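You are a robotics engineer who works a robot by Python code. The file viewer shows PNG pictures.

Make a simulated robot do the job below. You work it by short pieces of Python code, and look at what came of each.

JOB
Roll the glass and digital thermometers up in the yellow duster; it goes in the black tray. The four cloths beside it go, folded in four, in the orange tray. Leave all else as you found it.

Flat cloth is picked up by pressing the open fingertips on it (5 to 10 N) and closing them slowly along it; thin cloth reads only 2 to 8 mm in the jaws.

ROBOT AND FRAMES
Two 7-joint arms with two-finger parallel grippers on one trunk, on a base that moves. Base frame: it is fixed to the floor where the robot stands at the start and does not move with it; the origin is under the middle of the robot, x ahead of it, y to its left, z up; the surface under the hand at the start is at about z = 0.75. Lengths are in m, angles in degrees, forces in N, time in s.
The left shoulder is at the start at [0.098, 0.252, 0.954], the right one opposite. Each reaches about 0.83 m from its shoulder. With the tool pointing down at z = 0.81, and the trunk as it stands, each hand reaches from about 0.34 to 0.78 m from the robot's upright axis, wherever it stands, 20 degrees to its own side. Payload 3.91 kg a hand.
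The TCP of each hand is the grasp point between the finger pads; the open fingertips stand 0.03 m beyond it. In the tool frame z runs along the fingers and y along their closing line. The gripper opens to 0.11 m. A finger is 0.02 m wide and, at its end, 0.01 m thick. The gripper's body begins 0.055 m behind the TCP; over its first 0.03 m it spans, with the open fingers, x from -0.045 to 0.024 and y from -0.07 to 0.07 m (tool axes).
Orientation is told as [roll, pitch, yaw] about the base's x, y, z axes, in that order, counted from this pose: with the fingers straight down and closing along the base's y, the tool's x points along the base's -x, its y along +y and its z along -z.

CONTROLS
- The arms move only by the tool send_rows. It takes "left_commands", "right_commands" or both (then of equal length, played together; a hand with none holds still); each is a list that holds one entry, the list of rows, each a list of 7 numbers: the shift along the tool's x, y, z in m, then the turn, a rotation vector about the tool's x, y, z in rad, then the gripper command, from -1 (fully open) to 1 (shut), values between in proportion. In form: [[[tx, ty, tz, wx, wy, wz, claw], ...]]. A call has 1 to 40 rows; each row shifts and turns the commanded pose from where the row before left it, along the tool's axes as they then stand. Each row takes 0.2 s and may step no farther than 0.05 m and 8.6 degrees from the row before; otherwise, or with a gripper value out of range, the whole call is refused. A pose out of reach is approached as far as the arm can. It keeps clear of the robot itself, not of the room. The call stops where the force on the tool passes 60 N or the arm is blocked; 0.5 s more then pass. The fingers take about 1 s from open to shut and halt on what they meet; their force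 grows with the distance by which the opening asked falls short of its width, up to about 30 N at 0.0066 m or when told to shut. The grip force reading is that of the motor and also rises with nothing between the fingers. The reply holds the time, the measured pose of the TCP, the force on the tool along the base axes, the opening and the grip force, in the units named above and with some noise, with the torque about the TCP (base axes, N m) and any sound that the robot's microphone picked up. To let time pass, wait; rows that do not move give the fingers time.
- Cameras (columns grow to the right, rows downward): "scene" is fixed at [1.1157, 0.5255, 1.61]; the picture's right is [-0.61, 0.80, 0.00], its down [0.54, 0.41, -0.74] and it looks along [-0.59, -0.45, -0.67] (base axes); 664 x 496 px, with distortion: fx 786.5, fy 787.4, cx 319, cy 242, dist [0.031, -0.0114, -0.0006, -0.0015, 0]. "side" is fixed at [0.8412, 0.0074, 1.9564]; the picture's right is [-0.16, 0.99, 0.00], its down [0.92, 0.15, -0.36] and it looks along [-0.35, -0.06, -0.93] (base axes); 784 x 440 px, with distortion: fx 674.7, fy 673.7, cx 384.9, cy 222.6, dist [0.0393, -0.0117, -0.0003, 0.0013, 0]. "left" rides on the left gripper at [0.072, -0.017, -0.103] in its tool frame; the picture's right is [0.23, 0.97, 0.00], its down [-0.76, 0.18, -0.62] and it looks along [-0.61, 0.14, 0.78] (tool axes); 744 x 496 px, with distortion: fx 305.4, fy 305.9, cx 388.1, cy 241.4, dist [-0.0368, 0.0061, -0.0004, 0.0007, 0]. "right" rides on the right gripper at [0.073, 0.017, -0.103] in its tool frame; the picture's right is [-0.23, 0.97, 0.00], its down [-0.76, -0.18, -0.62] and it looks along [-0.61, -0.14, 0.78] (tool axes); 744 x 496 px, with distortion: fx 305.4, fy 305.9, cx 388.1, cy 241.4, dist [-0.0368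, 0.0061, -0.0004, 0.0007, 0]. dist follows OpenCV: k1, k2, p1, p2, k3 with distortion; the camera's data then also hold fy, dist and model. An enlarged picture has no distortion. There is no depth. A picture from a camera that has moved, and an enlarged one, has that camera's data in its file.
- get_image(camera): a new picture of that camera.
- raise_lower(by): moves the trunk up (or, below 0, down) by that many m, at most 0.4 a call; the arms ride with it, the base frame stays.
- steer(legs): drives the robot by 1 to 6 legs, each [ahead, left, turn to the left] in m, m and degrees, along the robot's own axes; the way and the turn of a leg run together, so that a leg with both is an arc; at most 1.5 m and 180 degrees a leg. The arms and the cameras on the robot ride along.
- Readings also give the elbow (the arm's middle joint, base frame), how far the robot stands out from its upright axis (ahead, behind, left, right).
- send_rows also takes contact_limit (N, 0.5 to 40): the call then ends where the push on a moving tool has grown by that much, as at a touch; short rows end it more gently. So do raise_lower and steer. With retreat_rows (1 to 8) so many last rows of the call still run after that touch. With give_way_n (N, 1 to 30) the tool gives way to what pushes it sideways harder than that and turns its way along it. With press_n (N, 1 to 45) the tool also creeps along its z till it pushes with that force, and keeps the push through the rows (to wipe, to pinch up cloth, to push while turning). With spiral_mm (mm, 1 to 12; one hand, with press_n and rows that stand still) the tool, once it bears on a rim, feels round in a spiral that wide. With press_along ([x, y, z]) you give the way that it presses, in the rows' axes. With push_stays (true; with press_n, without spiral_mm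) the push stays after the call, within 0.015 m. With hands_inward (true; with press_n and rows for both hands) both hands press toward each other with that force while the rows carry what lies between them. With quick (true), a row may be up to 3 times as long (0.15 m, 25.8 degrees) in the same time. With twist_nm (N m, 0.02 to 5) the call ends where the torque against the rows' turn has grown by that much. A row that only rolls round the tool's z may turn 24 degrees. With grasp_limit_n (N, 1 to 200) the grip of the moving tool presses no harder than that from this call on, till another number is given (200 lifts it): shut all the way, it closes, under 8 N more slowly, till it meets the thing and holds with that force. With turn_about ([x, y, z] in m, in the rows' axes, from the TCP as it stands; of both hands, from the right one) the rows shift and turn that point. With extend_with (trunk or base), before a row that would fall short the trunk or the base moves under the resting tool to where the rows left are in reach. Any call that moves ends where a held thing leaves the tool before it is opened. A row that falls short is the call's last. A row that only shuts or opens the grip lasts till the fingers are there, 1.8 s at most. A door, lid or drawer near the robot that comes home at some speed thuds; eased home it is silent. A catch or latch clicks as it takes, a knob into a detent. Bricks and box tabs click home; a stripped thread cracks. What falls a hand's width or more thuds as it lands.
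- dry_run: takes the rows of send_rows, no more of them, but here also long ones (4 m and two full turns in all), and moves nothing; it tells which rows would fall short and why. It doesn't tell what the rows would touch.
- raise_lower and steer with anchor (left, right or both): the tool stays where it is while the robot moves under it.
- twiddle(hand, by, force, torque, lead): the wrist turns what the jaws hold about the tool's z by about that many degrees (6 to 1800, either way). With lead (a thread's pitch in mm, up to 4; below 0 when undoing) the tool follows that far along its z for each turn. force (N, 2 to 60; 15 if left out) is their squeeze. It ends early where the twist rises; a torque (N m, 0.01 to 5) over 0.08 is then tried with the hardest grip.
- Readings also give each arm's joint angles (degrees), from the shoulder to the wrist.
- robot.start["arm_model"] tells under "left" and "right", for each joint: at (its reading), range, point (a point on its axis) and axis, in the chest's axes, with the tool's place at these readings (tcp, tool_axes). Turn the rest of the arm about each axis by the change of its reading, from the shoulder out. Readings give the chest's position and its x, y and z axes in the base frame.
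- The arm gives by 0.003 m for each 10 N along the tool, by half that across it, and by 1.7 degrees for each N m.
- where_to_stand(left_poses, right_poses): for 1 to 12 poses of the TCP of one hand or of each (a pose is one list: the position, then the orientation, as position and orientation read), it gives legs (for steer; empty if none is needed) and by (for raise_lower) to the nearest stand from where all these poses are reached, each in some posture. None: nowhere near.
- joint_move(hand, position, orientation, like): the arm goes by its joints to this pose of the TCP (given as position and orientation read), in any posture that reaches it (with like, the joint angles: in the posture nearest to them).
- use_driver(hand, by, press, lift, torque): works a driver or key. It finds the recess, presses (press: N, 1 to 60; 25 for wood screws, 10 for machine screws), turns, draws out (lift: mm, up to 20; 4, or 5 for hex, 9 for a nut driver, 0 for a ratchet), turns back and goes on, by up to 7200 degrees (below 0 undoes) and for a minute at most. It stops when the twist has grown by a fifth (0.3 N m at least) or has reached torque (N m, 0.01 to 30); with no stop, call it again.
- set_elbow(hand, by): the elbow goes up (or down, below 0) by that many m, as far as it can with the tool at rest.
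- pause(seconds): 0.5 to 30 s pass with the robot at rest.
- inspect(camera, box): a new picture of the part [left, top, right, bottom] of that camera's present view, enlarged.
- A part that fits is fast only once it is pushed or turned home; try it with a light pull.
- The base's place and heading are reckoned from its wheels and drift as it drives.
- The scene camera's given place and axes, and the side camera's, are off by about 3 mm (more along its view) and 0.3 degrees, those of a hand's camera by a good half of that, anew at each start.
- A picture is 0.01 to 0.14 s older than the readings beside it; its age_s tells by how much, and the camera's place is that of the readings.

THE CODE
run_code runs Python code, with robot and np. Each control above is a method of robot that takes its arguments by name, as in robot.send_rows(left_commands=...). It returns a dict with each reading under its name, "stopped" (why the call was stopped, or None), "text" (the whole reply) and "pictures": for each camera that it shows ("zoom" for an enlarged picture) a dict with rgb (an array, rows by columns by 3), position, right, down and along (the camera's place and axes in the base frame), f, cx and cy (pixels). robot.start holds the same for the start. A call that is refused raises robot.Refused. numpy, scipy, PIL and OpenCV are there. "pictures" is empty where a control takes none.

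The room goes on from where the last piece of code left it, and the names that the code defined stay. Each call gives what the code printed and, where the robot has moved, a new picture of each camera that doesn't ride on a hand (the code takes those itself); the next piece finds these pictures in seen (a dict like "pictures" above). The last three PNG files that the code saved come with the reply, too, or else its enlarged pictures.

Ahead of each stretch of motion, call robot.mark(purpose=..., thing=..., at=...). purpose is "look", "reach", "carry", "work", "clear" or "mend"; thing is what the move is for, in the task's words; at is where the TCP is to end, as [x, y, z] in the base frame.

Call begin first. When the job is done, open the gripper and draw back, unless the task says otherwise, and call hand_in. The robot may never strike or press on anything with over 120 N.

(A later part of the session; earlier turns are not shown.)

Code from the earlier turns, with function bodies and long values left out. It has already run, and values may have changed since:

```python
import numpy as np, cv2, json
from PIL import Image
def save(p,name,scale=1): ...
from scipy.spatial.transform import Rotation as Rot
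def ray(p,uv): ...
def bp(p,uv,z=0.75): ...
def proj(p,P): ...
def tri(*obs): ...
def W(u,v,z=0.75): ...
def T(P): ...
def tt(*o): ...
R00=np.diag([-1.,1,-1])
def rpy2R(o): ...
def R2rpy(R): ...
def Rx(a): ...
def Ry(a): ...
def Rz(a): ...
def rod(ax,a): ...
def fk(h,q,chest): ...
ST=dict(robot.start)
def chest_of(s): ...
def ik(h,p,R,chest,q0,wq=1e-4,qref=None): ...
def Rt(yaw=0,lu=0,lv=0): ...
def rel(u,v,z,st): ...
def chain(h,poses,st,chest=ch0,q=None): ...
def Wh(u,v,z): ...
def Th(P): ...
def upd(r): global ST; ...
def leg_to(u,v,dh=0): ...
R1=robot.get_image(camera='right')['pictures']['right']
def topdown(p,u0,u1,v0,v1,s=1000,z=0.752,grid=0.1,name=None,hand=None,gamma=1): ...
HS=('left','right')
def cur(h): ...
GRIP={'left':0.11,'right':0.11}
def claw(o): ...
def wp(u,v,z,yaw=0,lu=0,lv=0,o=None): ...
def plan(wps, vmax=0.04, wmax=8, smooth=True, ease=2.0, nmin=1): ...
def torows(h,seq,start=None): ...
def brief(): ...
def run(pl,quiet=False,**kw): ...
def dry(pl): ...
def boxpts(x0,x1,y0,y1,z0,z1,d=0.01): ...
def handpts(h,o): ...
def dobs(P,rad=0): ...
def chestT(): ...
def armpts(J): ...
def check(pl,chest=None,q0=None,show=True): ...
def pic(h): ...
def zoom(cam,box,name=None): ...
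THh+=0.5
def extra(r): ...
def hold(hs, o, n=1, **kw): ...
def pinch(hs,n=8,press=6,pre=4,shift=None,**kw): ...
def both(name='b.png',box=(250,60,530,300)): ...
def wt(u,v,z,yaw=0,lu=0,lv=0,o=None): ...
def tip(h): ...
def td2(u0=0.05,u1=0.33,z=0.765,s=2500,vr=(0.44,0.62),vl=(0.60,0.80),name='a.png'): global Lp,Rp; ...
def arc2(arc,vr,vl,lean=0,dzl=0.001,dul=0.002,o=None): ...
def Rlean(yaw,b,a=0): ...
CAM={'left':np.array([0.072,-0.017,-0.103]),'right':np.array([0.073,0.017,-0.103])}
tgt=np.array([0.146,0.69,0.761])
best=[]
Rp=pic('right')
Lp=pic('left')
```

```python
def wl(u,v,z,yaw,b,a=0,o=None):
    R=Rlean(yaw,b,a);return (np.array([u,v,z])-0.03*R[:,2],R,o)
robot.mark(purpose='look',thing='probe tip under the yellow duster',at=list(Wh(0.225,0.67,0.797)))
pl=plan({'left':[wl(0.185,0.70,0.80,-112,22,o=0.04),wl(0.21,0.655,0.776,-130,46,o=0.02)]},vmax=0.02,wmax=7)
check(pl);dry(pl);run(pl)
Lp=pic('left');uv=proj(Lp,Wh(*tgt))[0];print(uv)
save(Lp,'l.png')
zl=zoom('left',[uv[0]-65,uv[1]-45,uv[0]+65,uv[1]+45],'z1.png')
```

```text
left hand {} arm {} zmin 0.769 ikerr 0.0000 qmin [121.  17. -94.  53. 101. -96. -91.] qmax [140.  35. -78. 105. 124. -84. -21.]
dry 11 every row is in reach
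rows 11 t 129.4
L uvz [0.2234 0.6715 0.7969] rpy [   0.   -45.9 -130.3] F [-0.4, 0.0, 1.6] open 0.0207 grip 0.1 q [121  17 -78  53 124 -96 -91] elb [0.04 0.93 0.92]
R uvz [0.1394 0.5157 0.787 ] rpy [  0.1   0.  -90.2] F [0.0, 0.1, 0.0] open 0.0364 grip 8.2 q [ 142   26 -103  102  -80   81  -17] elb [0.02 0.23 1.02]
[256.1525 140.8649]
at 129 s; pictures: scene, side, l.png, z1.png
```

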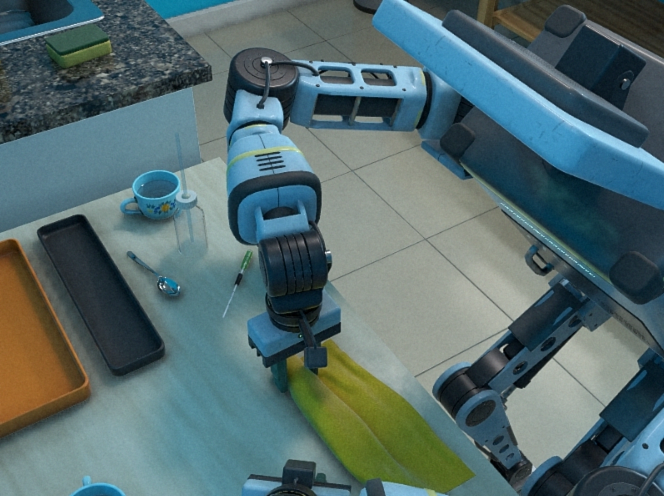

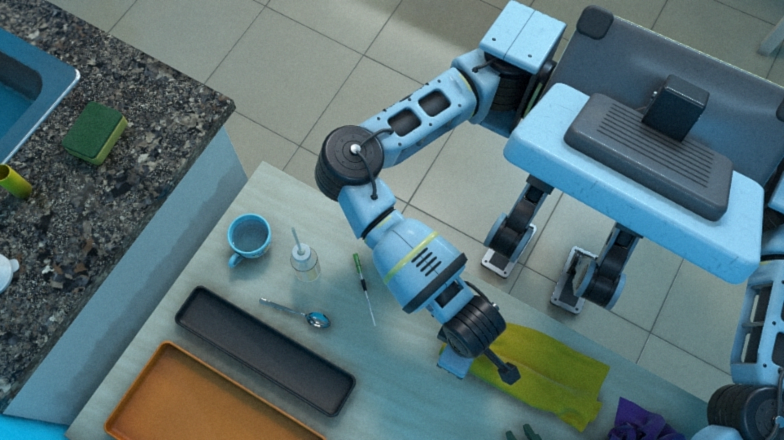

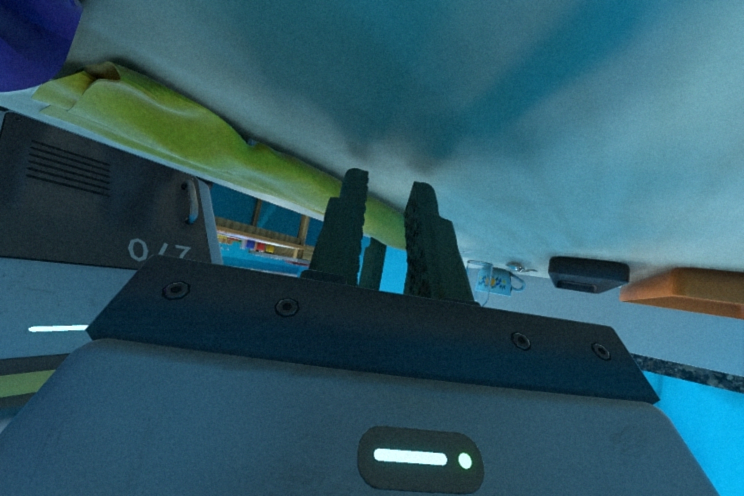

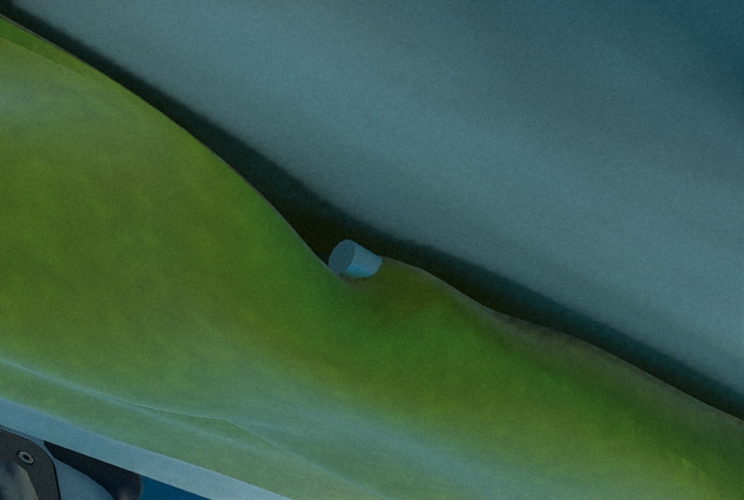

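```python
for z in (0.759,0.761,0.763,0.765): print(z,Th(bp(zl,[(342,258),(375,265)],z)))
sz=zoom('scene',[320,440,400,496],'z1.png')
sz2=zoom('side',[515,380,615,435],'z2.png')
print(T(bp(sz2,[(290,262)],0.765)))
```

```text
0.759 [[0.1352 0.687  0.759 ]
 [0.1376 0.6849 0.759 ]]
0.761 [[0.1404 0.6901 0.761 ]
 [0.1428 0.6881 0.761 ]]
0.763 [[0.1457 0.6931 0.763 ]
 [0.148  0.6912 0.763 ]]
0.765 [[0.151  0.6962 0.765 ]
 [0.1532 0.6944 0.765 ]]
[[0.1528 0.696  0.765 ]]
at 129 s; pictures: z1.png, z2.png
```

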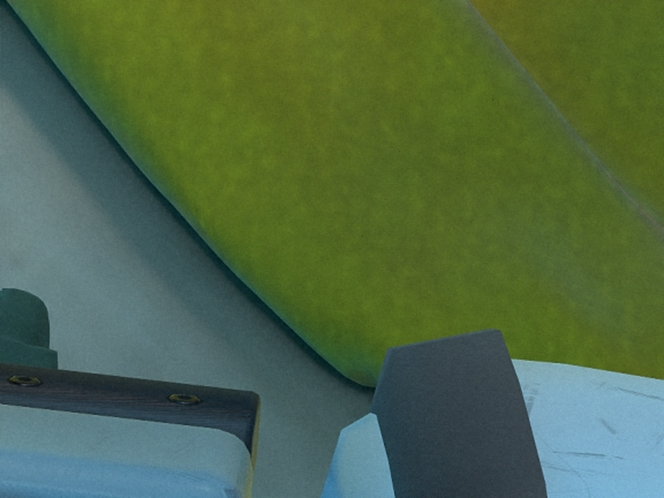

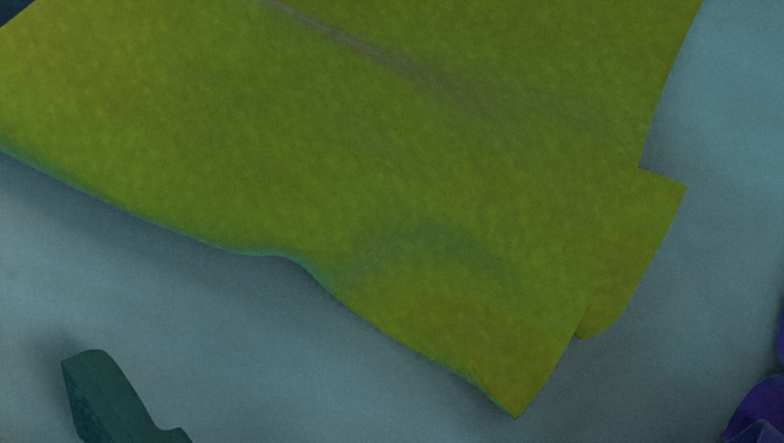

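```python
robot.mark(purpose='mend',thing='probe tip of the digital thermometer',at=list(Wh(0.148,0.69,0.789)))
pr,Rr=cur('right');GRIP['right']=0.0367
pl=plan({'left':[wl(0.195,0.69,0.775,-105,15,o=0.0),wt(0.175,0.707,0.7595,-90,o=0.0)],'right':[(pr,Rr,0.044),(pr,Rr,0.044)]},vmax=0.015,wmax=7)
check(pl);run(pl,quiet=True)
run(plan({'left':[wt(0.158,0.707,0.7592,-90),wt(0.148,0.706,0.7592,-90),wt(0.148,0.690,0.7592,-90)]},vmax=0.005,ease=1),contact_limit=5)
hold('right',0.0,1,grasp_limit_n=10)
run(plan({'left':[wt(0.149,0.704,0.7595,-90),wt(0.166,0.716,0.764,-90),wt(0.166,0.722,0.785,-90)]},vmax=0.008,ease=1))
td2(0.0,0.2,z=0.765,s=3000,vr=(0.44,0.6),vl=(0.62,0.80))
sz2=zoom('side',[410,290,640,435],'z2.png')
```

```text
left hand {} arm {} zmin 0.759 ikerr 0.0000 qmin [121.  18. -96.  55.  97. -95. -90.] qmax [136.  28. -79.  93. 124. -82. -23.]
right hand {} arm {'straw': 0.068} zmin 0.757 ikerr 0.0000 qmin [ 142.   27. -103.  102.  -80.   81.  -17.] qmax [ 142.   27. -103.  102.  -80.   81.  -17.]
hand-hand 0.052
rows 10 t 134.4
L uvz [0.1477 0.6907 0.7895] rpy [ -0.2  -0.2 -90.3] F [0.2, 0.7, 0.0] open 0.0 grip 23.4 q [138  25 -98  99  98 -85 -18] elb [0.03 0.97 1.  ]
R uvz [0.1396 0.5155 0.7868] rpy [  0.1   0.  -90.2] F [-0.1, -0.1, 0.1] open 0.0426 grip 0.4 q [ 142   26 -103  102  -80   81  -17] elb [0.02 0.23 1.02]
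rows 9 t 137.4
L uvz [0.1656 0.7213 0.8149] rpy [  0.1   0.1 -89.8] F [0.1, 0.4, -0.2] open 0.0 grip 23.4 q [140  28 -98  96 100 -87 -23] elb [0.02 0.99 1.02]
R uvz [0.1394 0.5155 0.7869] rpy [  0.1   0.  -90. ] F [-0.2, 0.0, 0.4] open 0.0367 grip 8.8 q [ 142   26 -103  102  -80   81  -17] elb [0.02 0.23 1.02]
at 137 s; pictures: scene, side, a.png, z2.png
```

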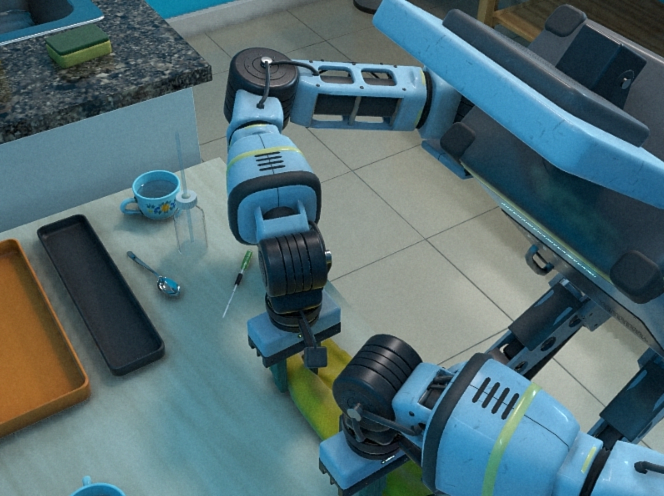

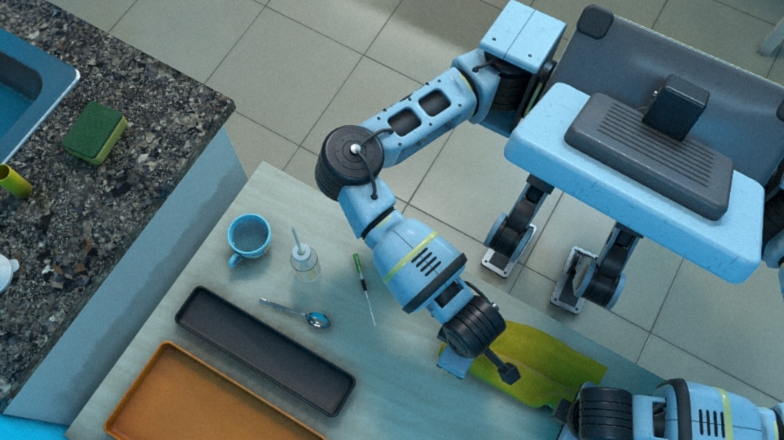

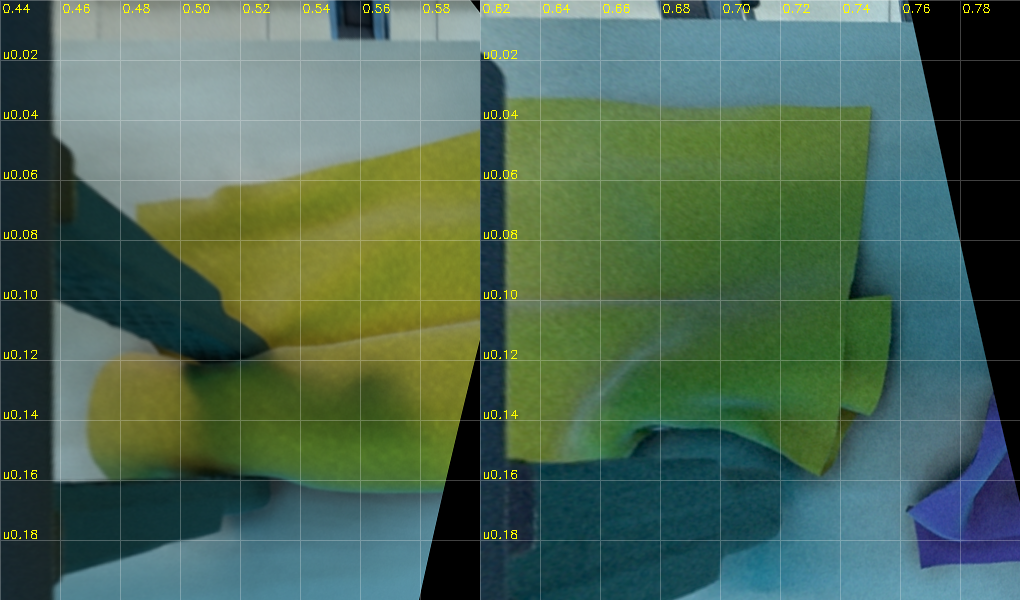

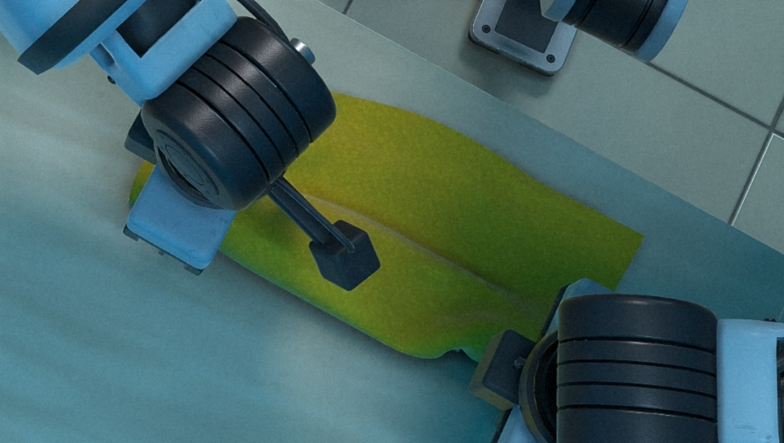

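```python
run(plan({'left':[wt(0.150,0.716,0.780,-90),wt(0.146,0.716,0.7605,-90)]},vmax=0.008,ease=1),quiet=True)
R=cur('left')[1];d=R.T@np.array([0.0008,0.003,0])
r=upd(robot.send_rows(left_commands=[[[0,0,0,0,0,0,1]]*3+[[float(d[0]),float(d[1]),0,0,0,0,1]]*8],press_n=8));extra(r);brief()
sz2=zoom('side',[500,370,600,430],'z1.png')
run(plan({'left':[wt(0.153,0.741,0.785,-90,0,0,0.01),wt(0.14,0.745,0.805,-90,0,0,0.05),wt(0.132,0.745,0.805,-90,0,0,0.074)]},vmax=0.012))
sz2=zoom('side',[500,370,600,430],'z2.png')
td2(0.0,0.2,z=0.765,s=3000,vr=(0.44,0.6),vl=(0.62,0.80))
```

```text
L uvz [0.1524 0.7372 0.7878] rpy [  0.2  -0.3 -89.8] F [-2.5, -4.5, 8.0] open 0.0 grip 23.4 q [137  32 -98 102  97 -85 -21] elb [0.01 1.01 1.  ]
R uvz [0.1388 0.5166 0.7873] rpy [  0.1   0.3 -90. ] F [1.5, 3.3, 0.5] open 0.0367 grip 8.2 q [ 141   26 -103  102  -80   81  -17] elb [0.02 0.23 1.02]
rows 7 t 143.4
L uvz [0.1327 0.7481 0.8312] rpy [  0.2   0.1 -90.5] F [0.2, 0.4, -0.1] open 0.0745 grip 0.0 q [141  35 -95 106 101 -90 -20] elb [0.   1.03 1.02]
R uvz [0.1394 0.5156 0.7871] rpy [  0.1   0.  -90. ] F [0.2, -0.1, 0.4] open 0.0367 grip 8.6 q [ 142   27 -103  102  -80   81  -17] elb [0.02 0.23 1.02]
at 143 s; pictures: scene, side, z1.png, z2.png, a.png
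```

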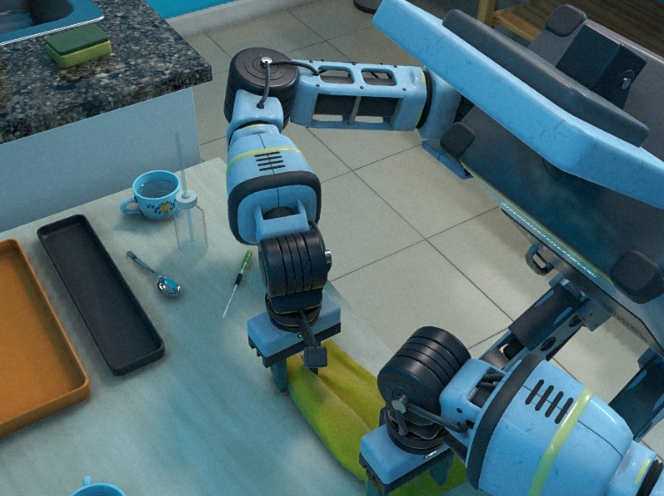

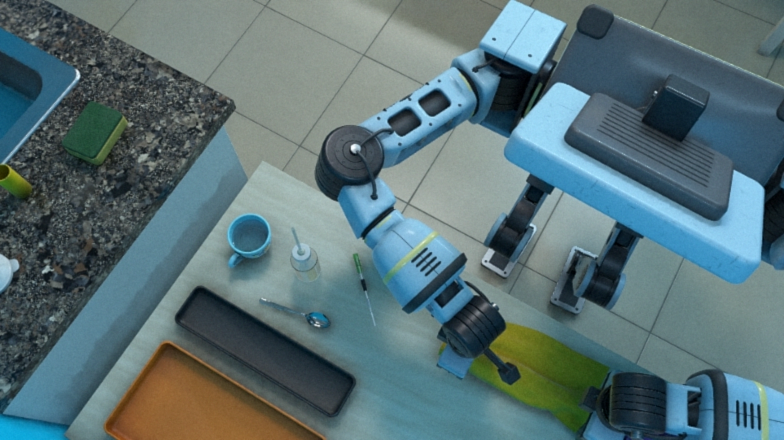

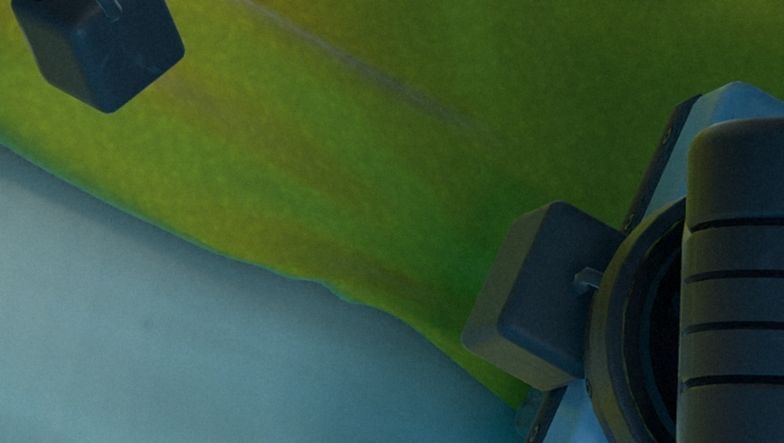

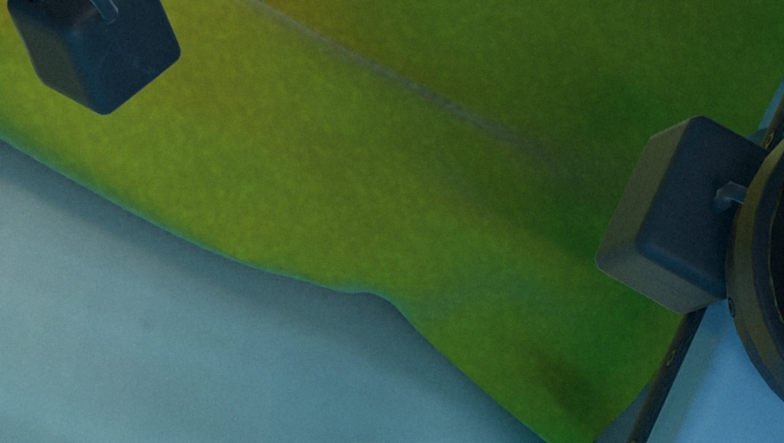

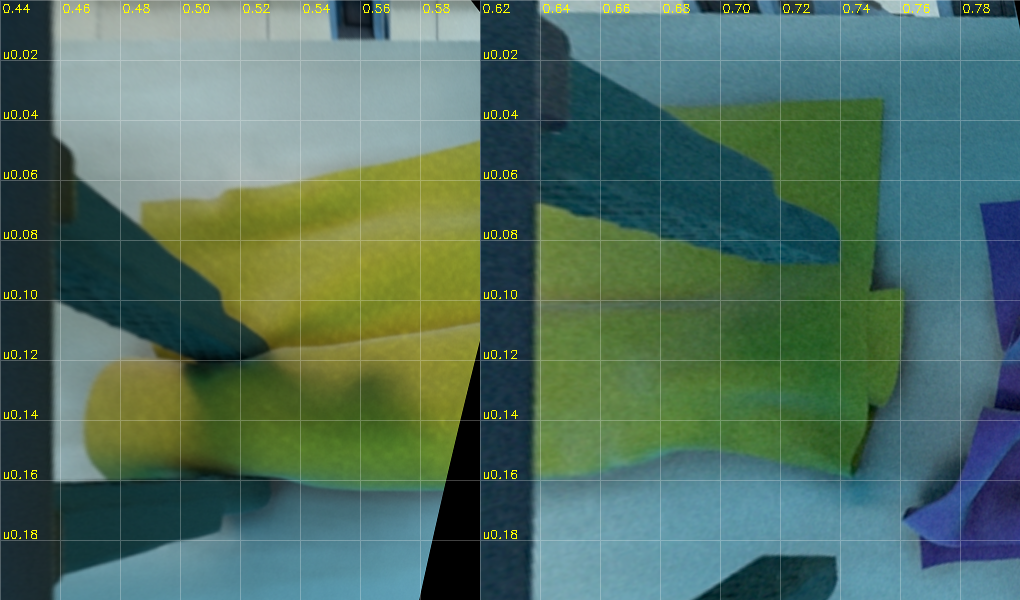

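```python
robot.mark(purpose='look',thing='probe tip under the yellow duster',at=list(Wh(0.225,0.67,0.797)))
pl=plan({'left':[wl(0.185,0.70,0.80,-112,22,o=0.04),wl(0.21,0.655,0.776,-130,46,o=0.02)]},vmax=0.025,wmax=8)
run(pl)
Lp=pic('left');uv=proj(Lp,Wh(*tgt))[0];print(uv)
zl=zoom('left',[uv[0]-65,uv[1]-45,uv[0]+65,uv[1]+45],'z1.png')
zl2=zoom('left',[20,30,380,250],'z2.png')
```

```text
rows 10 t 145.9
L uvz [0.2233 0.6722 0.796 ] rpy [  -0.5  -46.2 -129.4] F [-0.3, 0.1, 1.8] open 0.0216 grip 0.1 q [120  17 -78  53 125 -96 -91] elb [0.04 0.93 0.92]
R uvz [0.1394 0.5157 0.7871] rpy [  0.1   0.  -90. ] F [0.2, 0.1, 0.2] open 0.0367 grip 8.1 q [ 142   26 -103  102  -80   81  -17] elb [0.02 0.23 1.02]
[256.3391 141.4721]
at 146 s; pictures: scene, side, z1.png, z2.png
```

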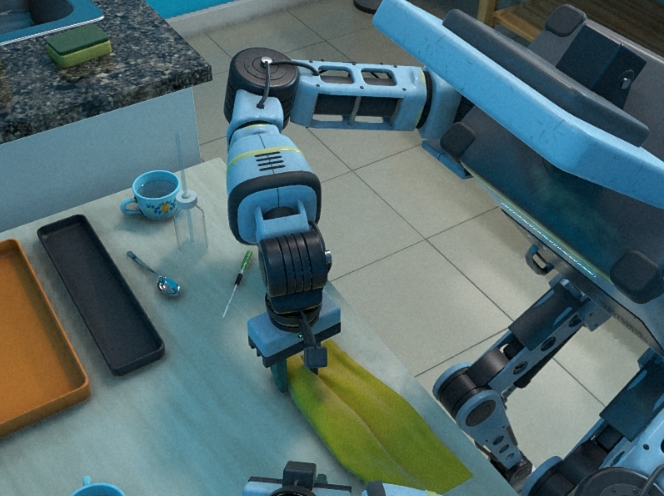

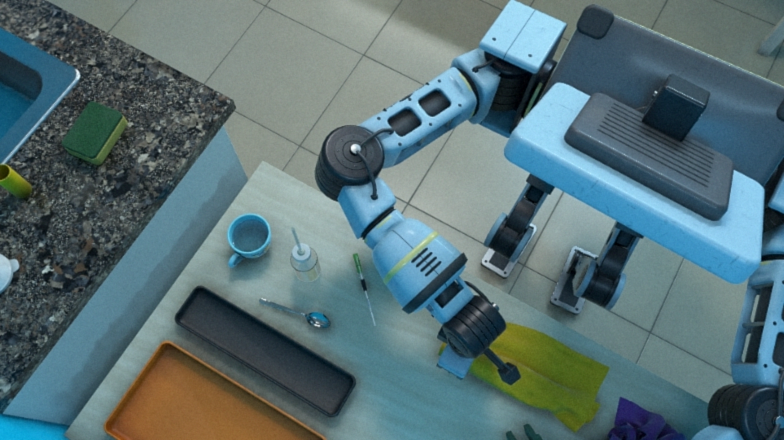

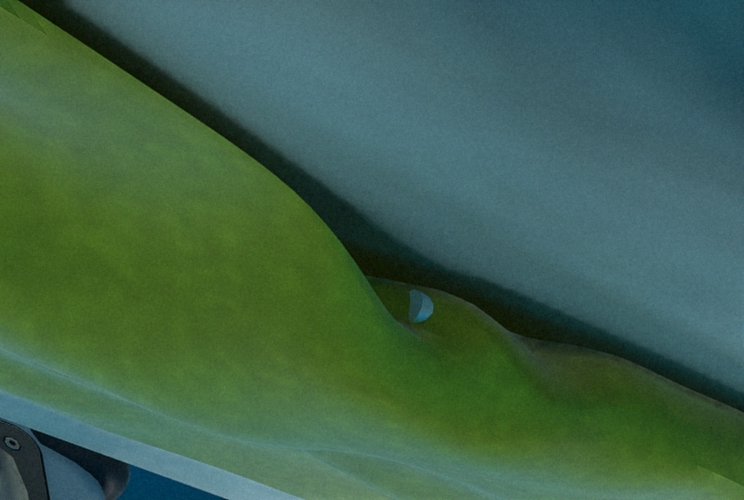

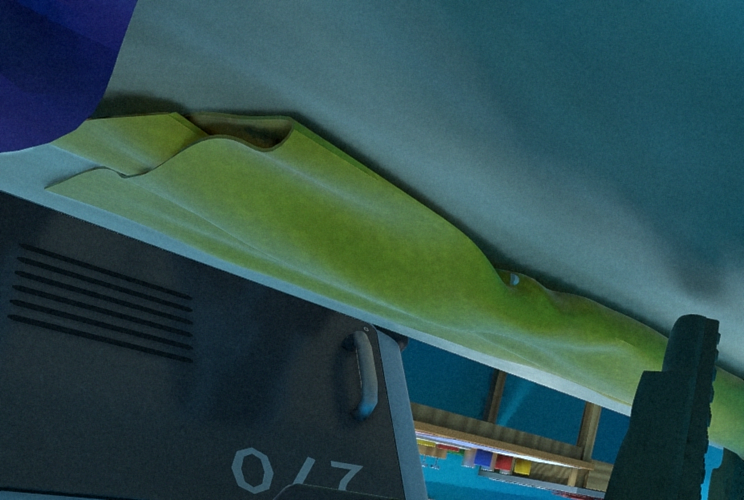

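```python
robot.mark(purpose='mend',thing='probe tip of the digital thermometer',at=list(ST['right_position']))
pr,Rr=cur('right')
run(plan({'right':[(pr,Rz(3.5)@Rr,0.0)]},wmax=1,ease=0))
zl=zoom('left',[uv[0]-65,uv[1]-45,uv[0]+65,uv[1]+45],'z1.png')
sz2=zoom('side',[500,370,600,430],'z2.png')
```

```text
rows 4 t 146.9
L uvz [0.2232 0.6721 0.7957] rpy [  -0.5  -46.1 -129.3] F [-0.1, 0.2, 1.7] open 0.0216 grip 0.1 q [120  17 -78  53 124 -96 -91] elb [0.04 0.93 0.92]
R uvz [0.1394 0.5156 0.7872] rpy [  0.1  -0.1 -86.8] F [0.3, 0.0, -0.2] open 0.0367 grip 7.9 q [ 141   27 -103  102  -80   81  -20] elb [0.02 0.23 1.02]
at 147 s; pictures: scene, side, z1.png, z2.png
```

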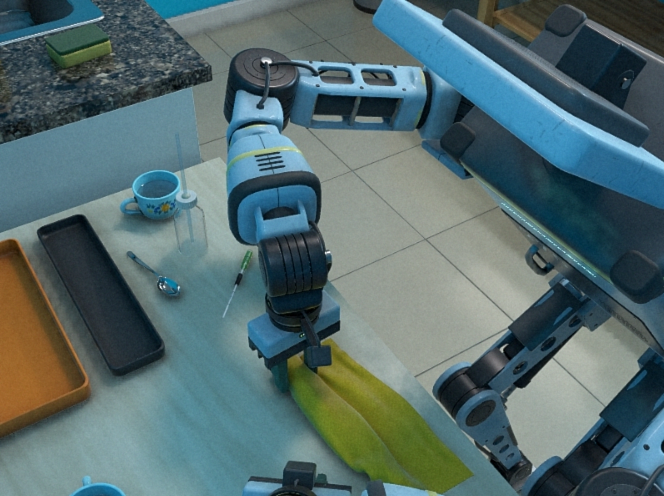

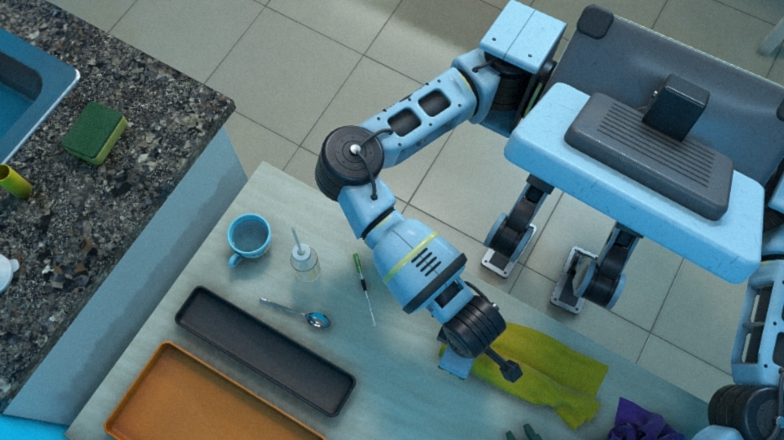

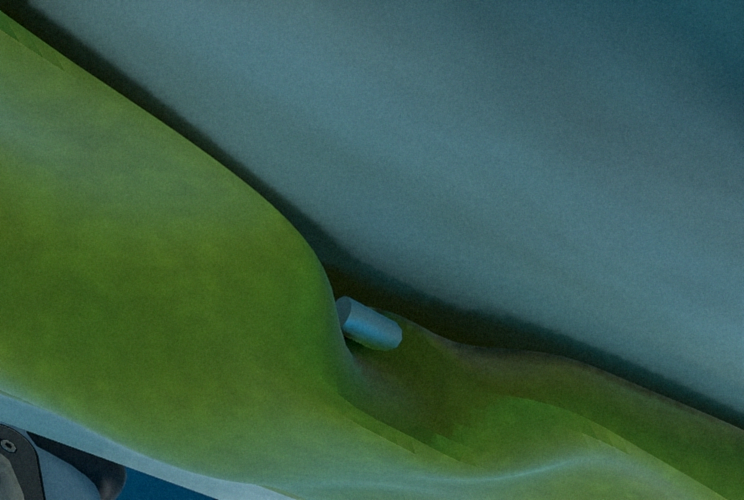

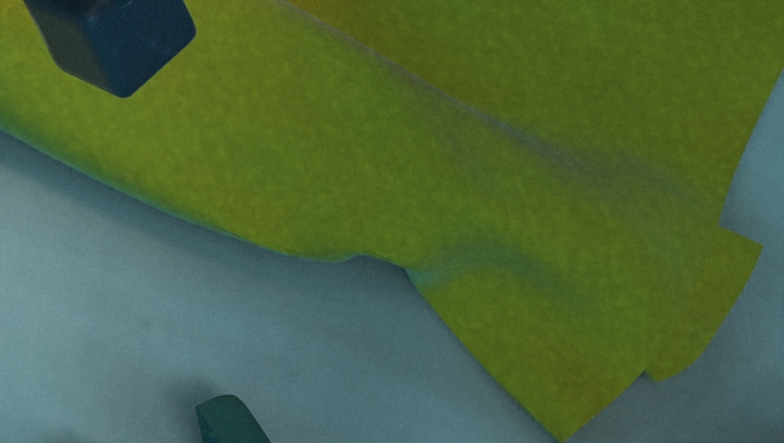

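```python
robot.mark(purpose='mend',thing='yellow duster: open the roll to free the probe',at=list(Wh(0.075,0.545,0.786)))
pr,Rr=cur('right');GRIP['right']=0.0367;pl_,Rl_=cur('left')
run({'right':[(pr+[0,0,0.001],Rr,0.048),(pr+[0,0,0.002],Rr,0.052),(pr+[0,0,0.004],Rr,0.052)]},quiet=True,grasp_limit_n=200)
pl=plan({'right':[wt(0.136,0.518,0.797,-88,o=0.052),wt(0.10,0.535,0.805,-89,o=0.035),wt(0.075,0.545,0.787,-90,o=0.028)],
         'left':[wl(0.185,0.69,0.803,-115,28,o=0.028),wl(0.11,0.705,0.81,-97,8),wt(0.056,0.707,0.788,-90)]},vmax=0.02,wmax=7)
check(pl);run(pl)
td2(0.0,0.2,z=0.757,s=3000,vr=(0.46,0.62),vl=(0.62,0.80))
```

```text
right hand {} arm {'straw': 0.069} zmin 0.764 ikerr 0.0000 qmin [ 142.   25. -102.  101.  -79.   82.  -20.] qmax [146.  27. -98. 112. -75.  85.  -5.]
left hand {} arm {} zmin 0.770 ikerr 0.0000 qmin [121.  18. -93.  55. 100. -95. -89.] qmax [140.  35. -78. 119. 124. -83.  -3.]
hand-hand 0.022
rows 13 t 151.5
L uvz [0.0563 0.7077 0.8179] rpy [  0.   -0.2 -90. ] F [0.2, 0.4, 0.1] open 0.0277 grip 0.1 q [143  32 -96 120 102 -85  -4] elb [0.01 1.01 1.03]
R uvz [0.0752 0.5444 0.8172] rpy [ -0.1   0.1 -89.8] F [0.0, 0.1, 0.1] open 0.0277 grip 0.0 q [ 146   25 -100  112  -76   82   -6] elb [0.02 0.24 1.04]
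at 152 s; pictures: scene, side, a.png
```

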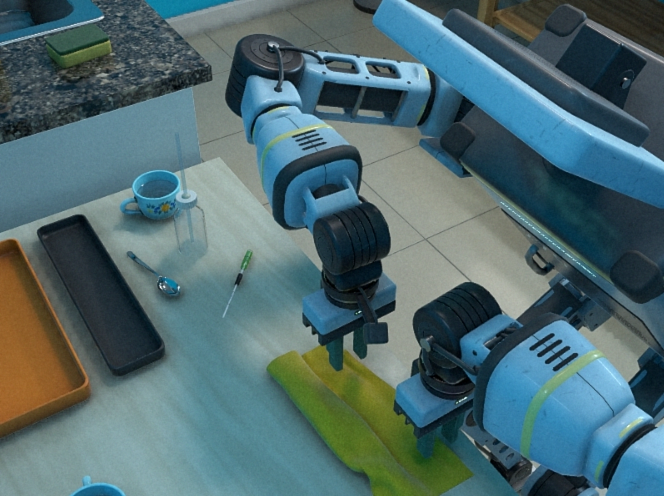

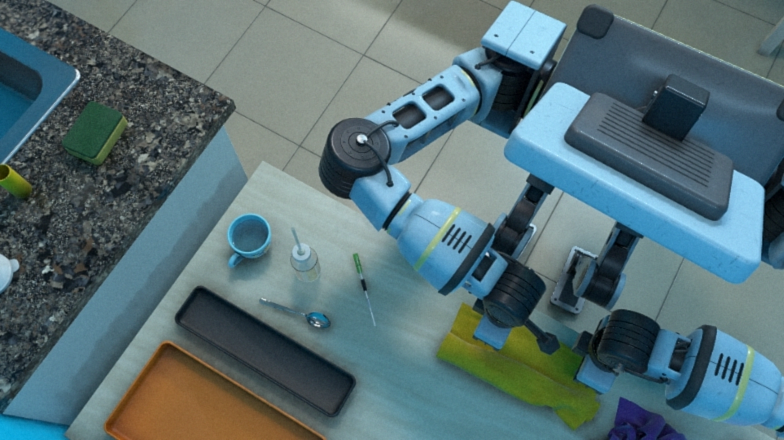

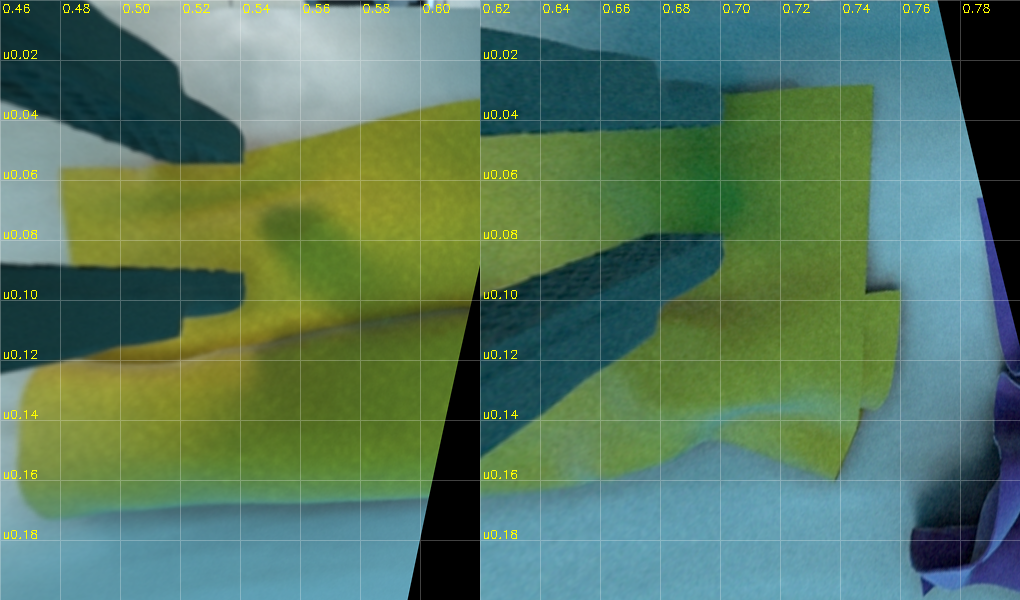

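```python
run(plan({'right':[wt(0.070,0.545,0.7565,-90)],'left':[wt(0.051,0.707,0.7575,-90)]},vmax=0.012),quiet=True)
pinch(HS,n=7,press=9,pre=2,grasp_limit_n=200)
ok=all(0.001<ST[h+'_opening']<0.01 for h in HS)
both(box=(290,70,490,230))
if ok:
    a=[(0.085,0.79,2),(0.13,0.835,6),(0.19,0.848,8),(0.25,0.815,6),(0.276,0.775,2),(0.281,0.7605,0)]
    pl=plan({'right':[wt(u,0.545,z,-90,t) for u,z,t in a],'left':[wt(u-0.017+0.001*i,0.7065,z+0.001,-90,t) for i,(u,z,t) in enumerate(a)]},vmax=0.018,wmax=5)
    run(pl)
    td2(0.05,0.33,z=0.757,s=2500,vr=(0.46,0.62),vl=(0.62,0.80))
    sz2=zoom('side',[400,280,660,440],'z2.png')
```

```text
L uvz [0.0515 0.7061 0.7868] rpy [  0.2   0.  -90.1] F [0.2, -0.2, 8.7] open 0.0017 grip 30.0 q [140  32 -98 121  97 -83  -2] elb [0.01 1.01 1.01]
R uvz [0.0697 0.5463 0.7849] rpy [  0.4   0.1 -90. ] F [0.7, 0.9, 8.6] open 0.0022 grip 5.2 q [ 143   24 -102  114  -81   79   -3] elb [0.02 0.24 1.03]
rows 19 t 164.6
L uvz [0.2685 0.7057 0.7906] rpy [ -0.3  -0.1 -90.1] F [-2.1, -1.8, 6.2] open 0.0017 grip 29.8 q [134  15 -97  64  98 -88 -42] elb [0.05 0.92 0.99]
R uvz [0.2806 0.5447 0.7874] rpy [ -0.4   0.1 -89.9] F [-0.7, 3.6, 6.4] open 0.0022 grip 5.2 q [ 135    7 -101   54  -78   86  -44] elb [0.05 0.34 0.99]
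at 165 s; pictures: scene, side, b.png, a.png, z2.png
```

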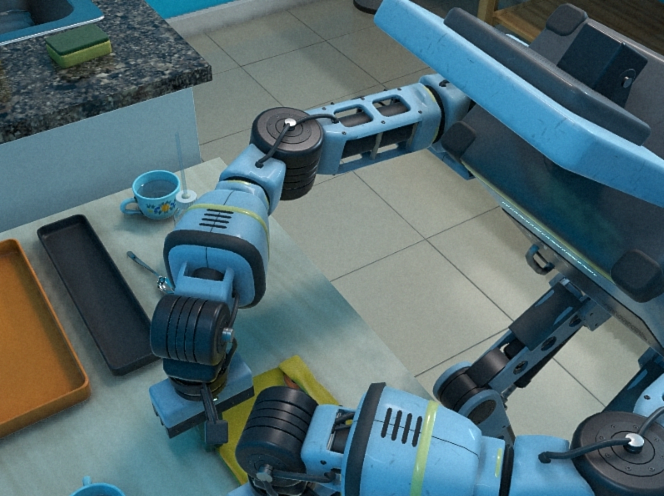

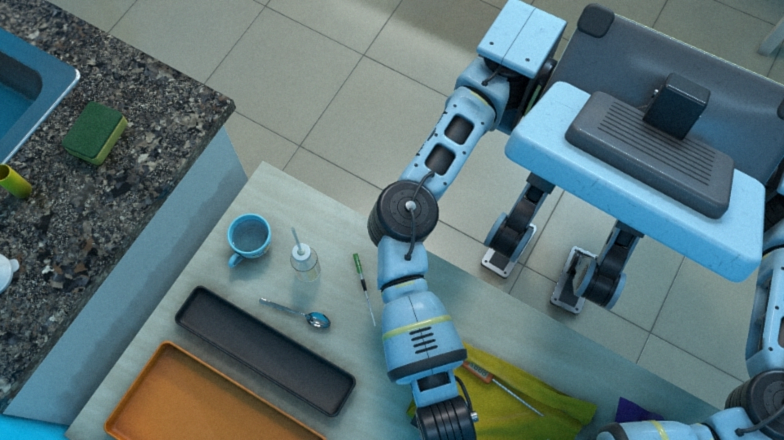

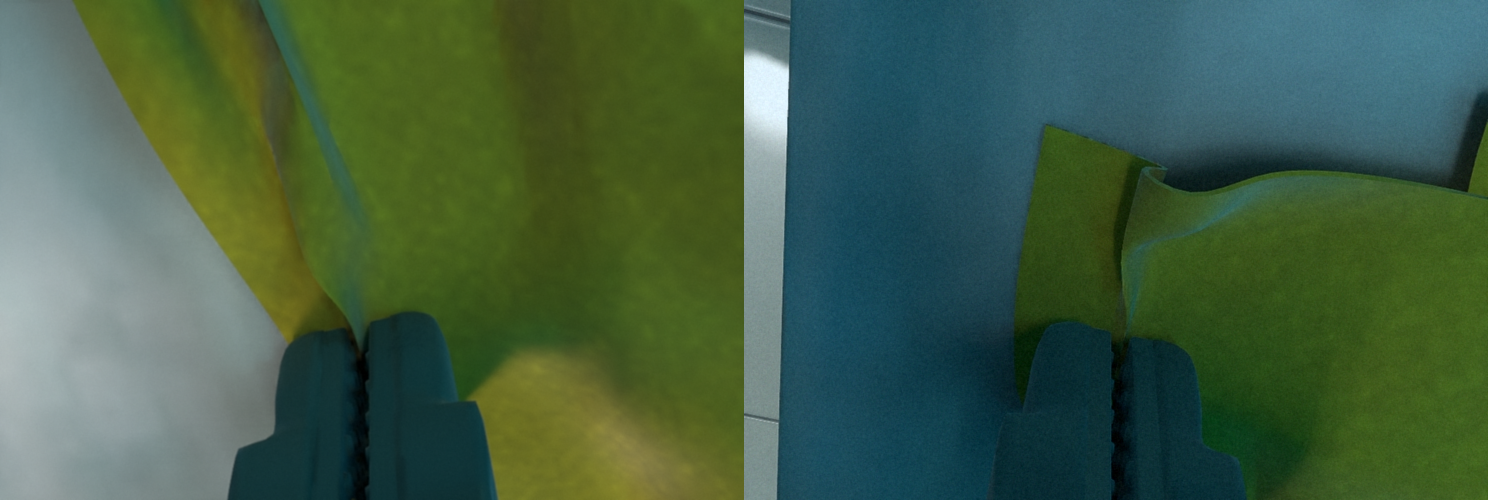

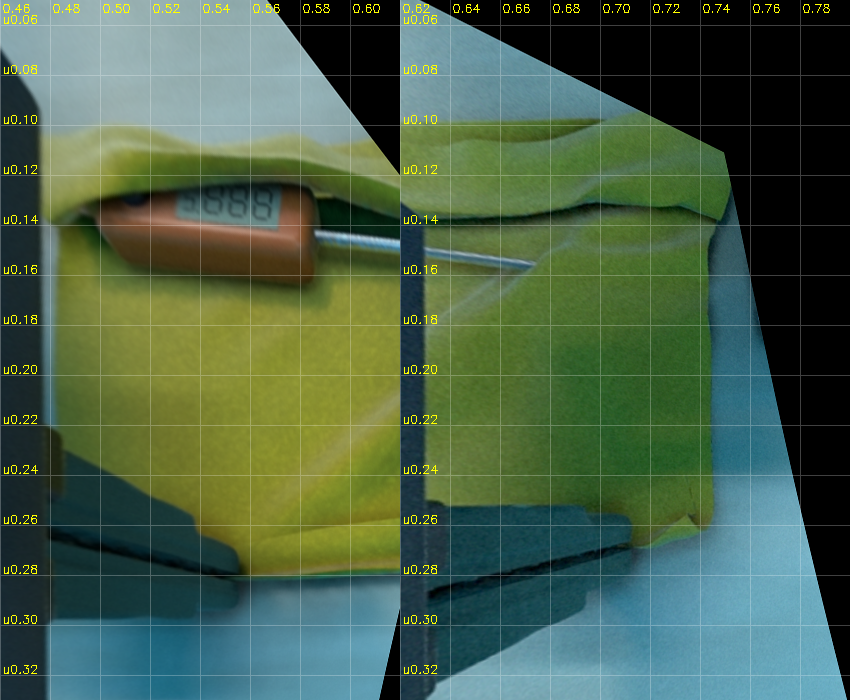

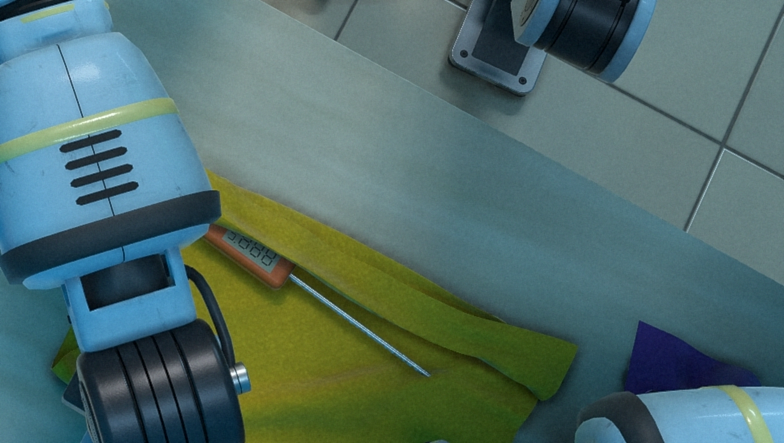

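```python
def cmd(h):
    # the commanded pose: the measured one less the arm's give under the present push
    p,R=cur(h);F=Rz(-THh)@np.array(ST[h+'_wrist_force'],float)
    if np.linalg.norm(F)<2.5: return p,R
    Ft=R.T@F;return p-R@(Ft*np.array([0.00015,0.00015,0.0003])),R
def torows(h,seq,start=None):
    p,R=start or cmd(h);rows=[]
    for (p2,R2,o) in seq:
        rows.append([*map(float,R.T@(p2-p)),*map(float,Rot.from_matrix(R.T@R2).as_rotvec()),claw(o)]);p,R=p2,R2
    return rows
robot.mark(purpose='mend',thing='far edge of the yellow duster',at=list(Wh(0.32,0.545,0.79)))
def seq(h,pts):  # pts: (u,v,z,opening) of the tips, one per row
    return [wt(u,v,z,-90,0,0,o) for u,v,z,o in pts]
us=[0.002,0.006,0.010,0.014,0.020,0.027,0.034,0.040];oo=[0.008,0.016,0.02,0.02,0.02,0.02,0.02,0.02]
run({'right':seq('right',[(0.281+d,0.545,0.7590,o) for d,o in zip(us,oo)]),'left':seq('left',[(0.2685+d,0.706,0.7607,o) for d,o in zip(us,oo)])})
robot.mark(purpose='mend',thing='digital thermometer: free its probe',at=list(Wh(0.159,0.56,0.80)))
pl=plan({'right':[wt(0.315,0.545,0.785,-90,o=0.01),wt(0.24,0.552,0.81,-90,o=0.0),wt(0.162,0.558,0.795,-90)],
         'left':[wt(0.305,0.708,0.786,-90,o=0.01),wt(0.24,0.718,0.81,-90,o=0.0),wt(0.176,0.724,0.785,-90)]},vmax=0.025)
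check(pl);run(pl)
td2(0.05,0.33,z=0.757,s=2500,vr=(0.46,0.62),vl=(0.62,0.80))
topdown(Rp,0.09,0.2,0.47,0.63,s=5000,grid=0.01,z=0.769,name='b.png')
sz2=zoom('side',[400,280,660,440],'z2.png')
```

```text
rows 8 t 166.6
L uvz [0.3082 0.707  0.7892] rpy [ -0.2   0.1 -90.2] F [-0.3, 1.0, 2.1] open 0.0196 grip 0.6 q [133   8 -96  47  97 -89 -52] elb [0.05 0.88 0.98]
R uvz [0.3207 0.5438 0.7882] rpy [ -0.2   0.  -90.5] F [-0.6, 0.4, 1.6] open 0.0202 grip 0.1 q [ 133   -3 -100   31  -78   89  -57] elb [0.05 0.4  0.98]
right hand {} arm {'straw': 0.08} zmin 0.765 ikerr 0.0000 qmin [ 134.   -3. -100.   31.  -78.   86.  -57.] qmax [142.  19. -98.  91. -76.  91. -19.]
left hand {} arm {} zmin 0.766 ikerr 0.0000 qmin [133.   8. -96.  47.  97. -92. -52.] qmax [139.  28. -94.  94. 100. -89. -25.]
hand-hand 0.023
rows 10 t 169.1
L uvz [0.1764 0.724  0.8134] rpy [  0.5   0.2 -89.8] F [0.3, 0.5, 0.2] open 0.0 grip 21.2 q [139  28 -97  94  99 -88 -24] elb [0.02 0.99 1.01]
R uvz [0.1626 0.5578 0.825 ] rpy [  0.2  -0.3 -89.9] F [0.1, 0.0, 0.1] open 0.0 grip 20.4 q [ 143   18 -100   91  -76   85  -20] elb [0.03 0.28 1.03]
at 169 s; pictures: scene, side, a.png, b.png, z2.png
```

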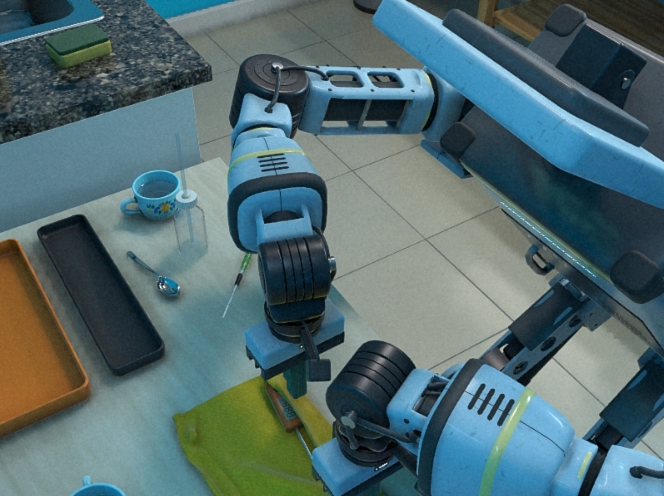

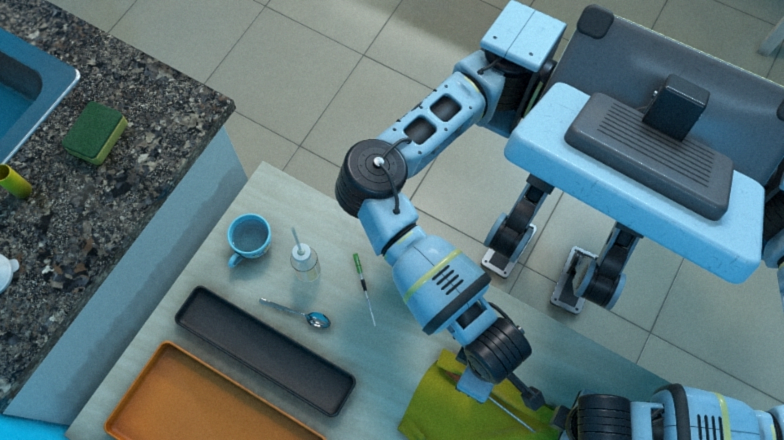

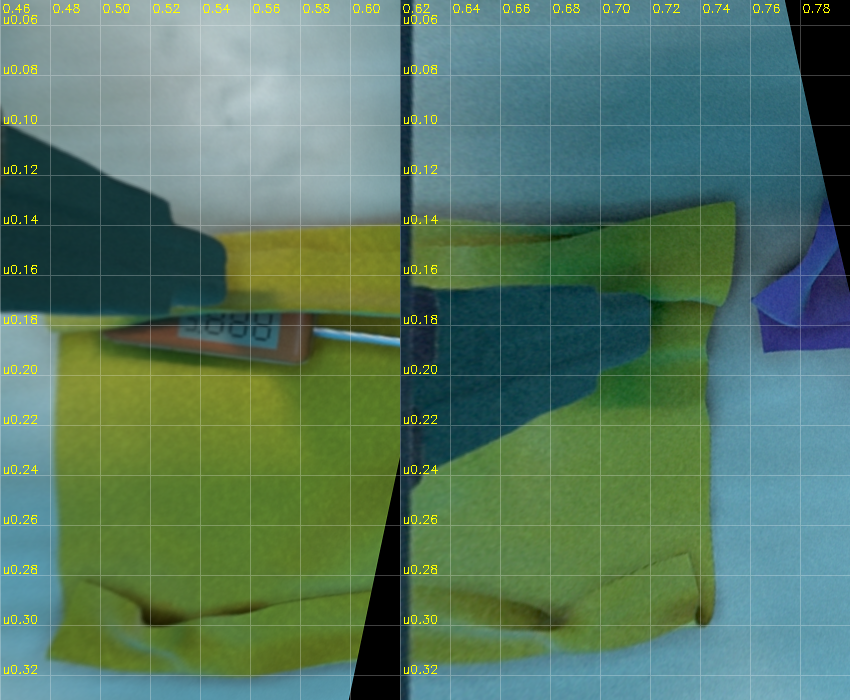

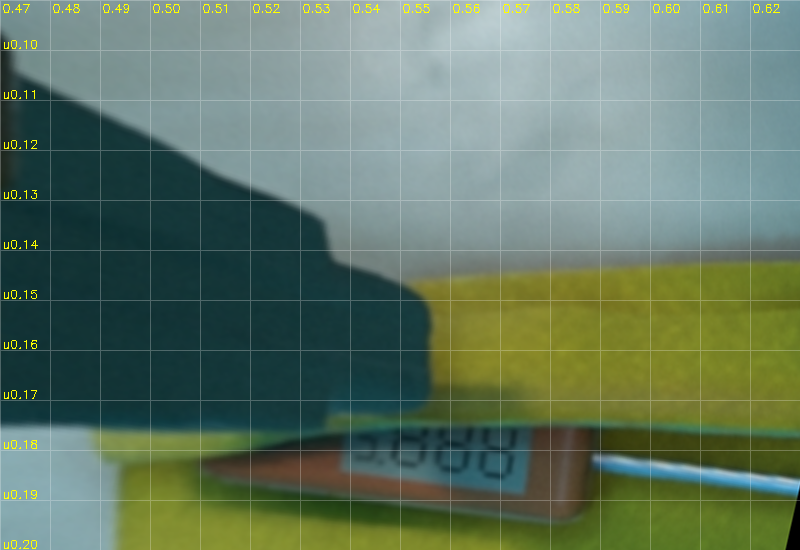

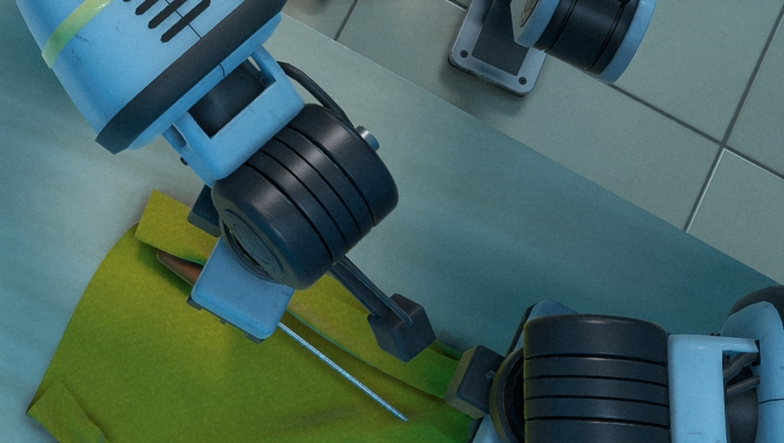

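```python
run(plan({'right':[wt(0.184,0.567,0.786,-90),wt(0.187,0.568,0.774,-90)],'left':[wt(0.20,0.728,0.775,-90),wt(0.205,0.728,0.7605,-90)]},vmax=0.01,ease=1),quiet=True)
dr=cur('right')[1].T@np.array([-0.0005,-0.0036,0])
r=upd(robot.send_rows(left_commands=[[[0,0,0,0,0,0,1]]*10],right_commands=[[[0,0,0,0,0,0,1]]*3+[[float(dr[0]),float(dr[1]),0,0,0,0,1]]*7],press_n=3));extra(r);brief()
sz2=zoom('side',[400,280,660,440],'z2.png')
td2(0.1,0.33,z=0.762,s=3000,vr=(0.46,0.62),vl=(0.62,0.80))
sz3=zoom('side',[490,395,570,440],'z1.png')
```

```text
L uvz [0.2044 0.7273 0.788 ] rpy [ -0.2   0.1 -89.9] F [0.3, 0.2, 3.2] open 0.0 grip 21.3 q [136  26 -98  87  98 -86 -30] elb [0.03 0.98 1.  ]
R uvz [0.183  0.5431 0.8015] rpy [ -0.2   0.  -89.9] F [0.3, 0.3, 2.5] open 0.0 grip 21.2 q [ 140   19 -101   88  -78   84  -24] elb [0.04 0.27 1.02]
at 173 s; pictures: scene, side, z2.png, a.png, z1.png
```

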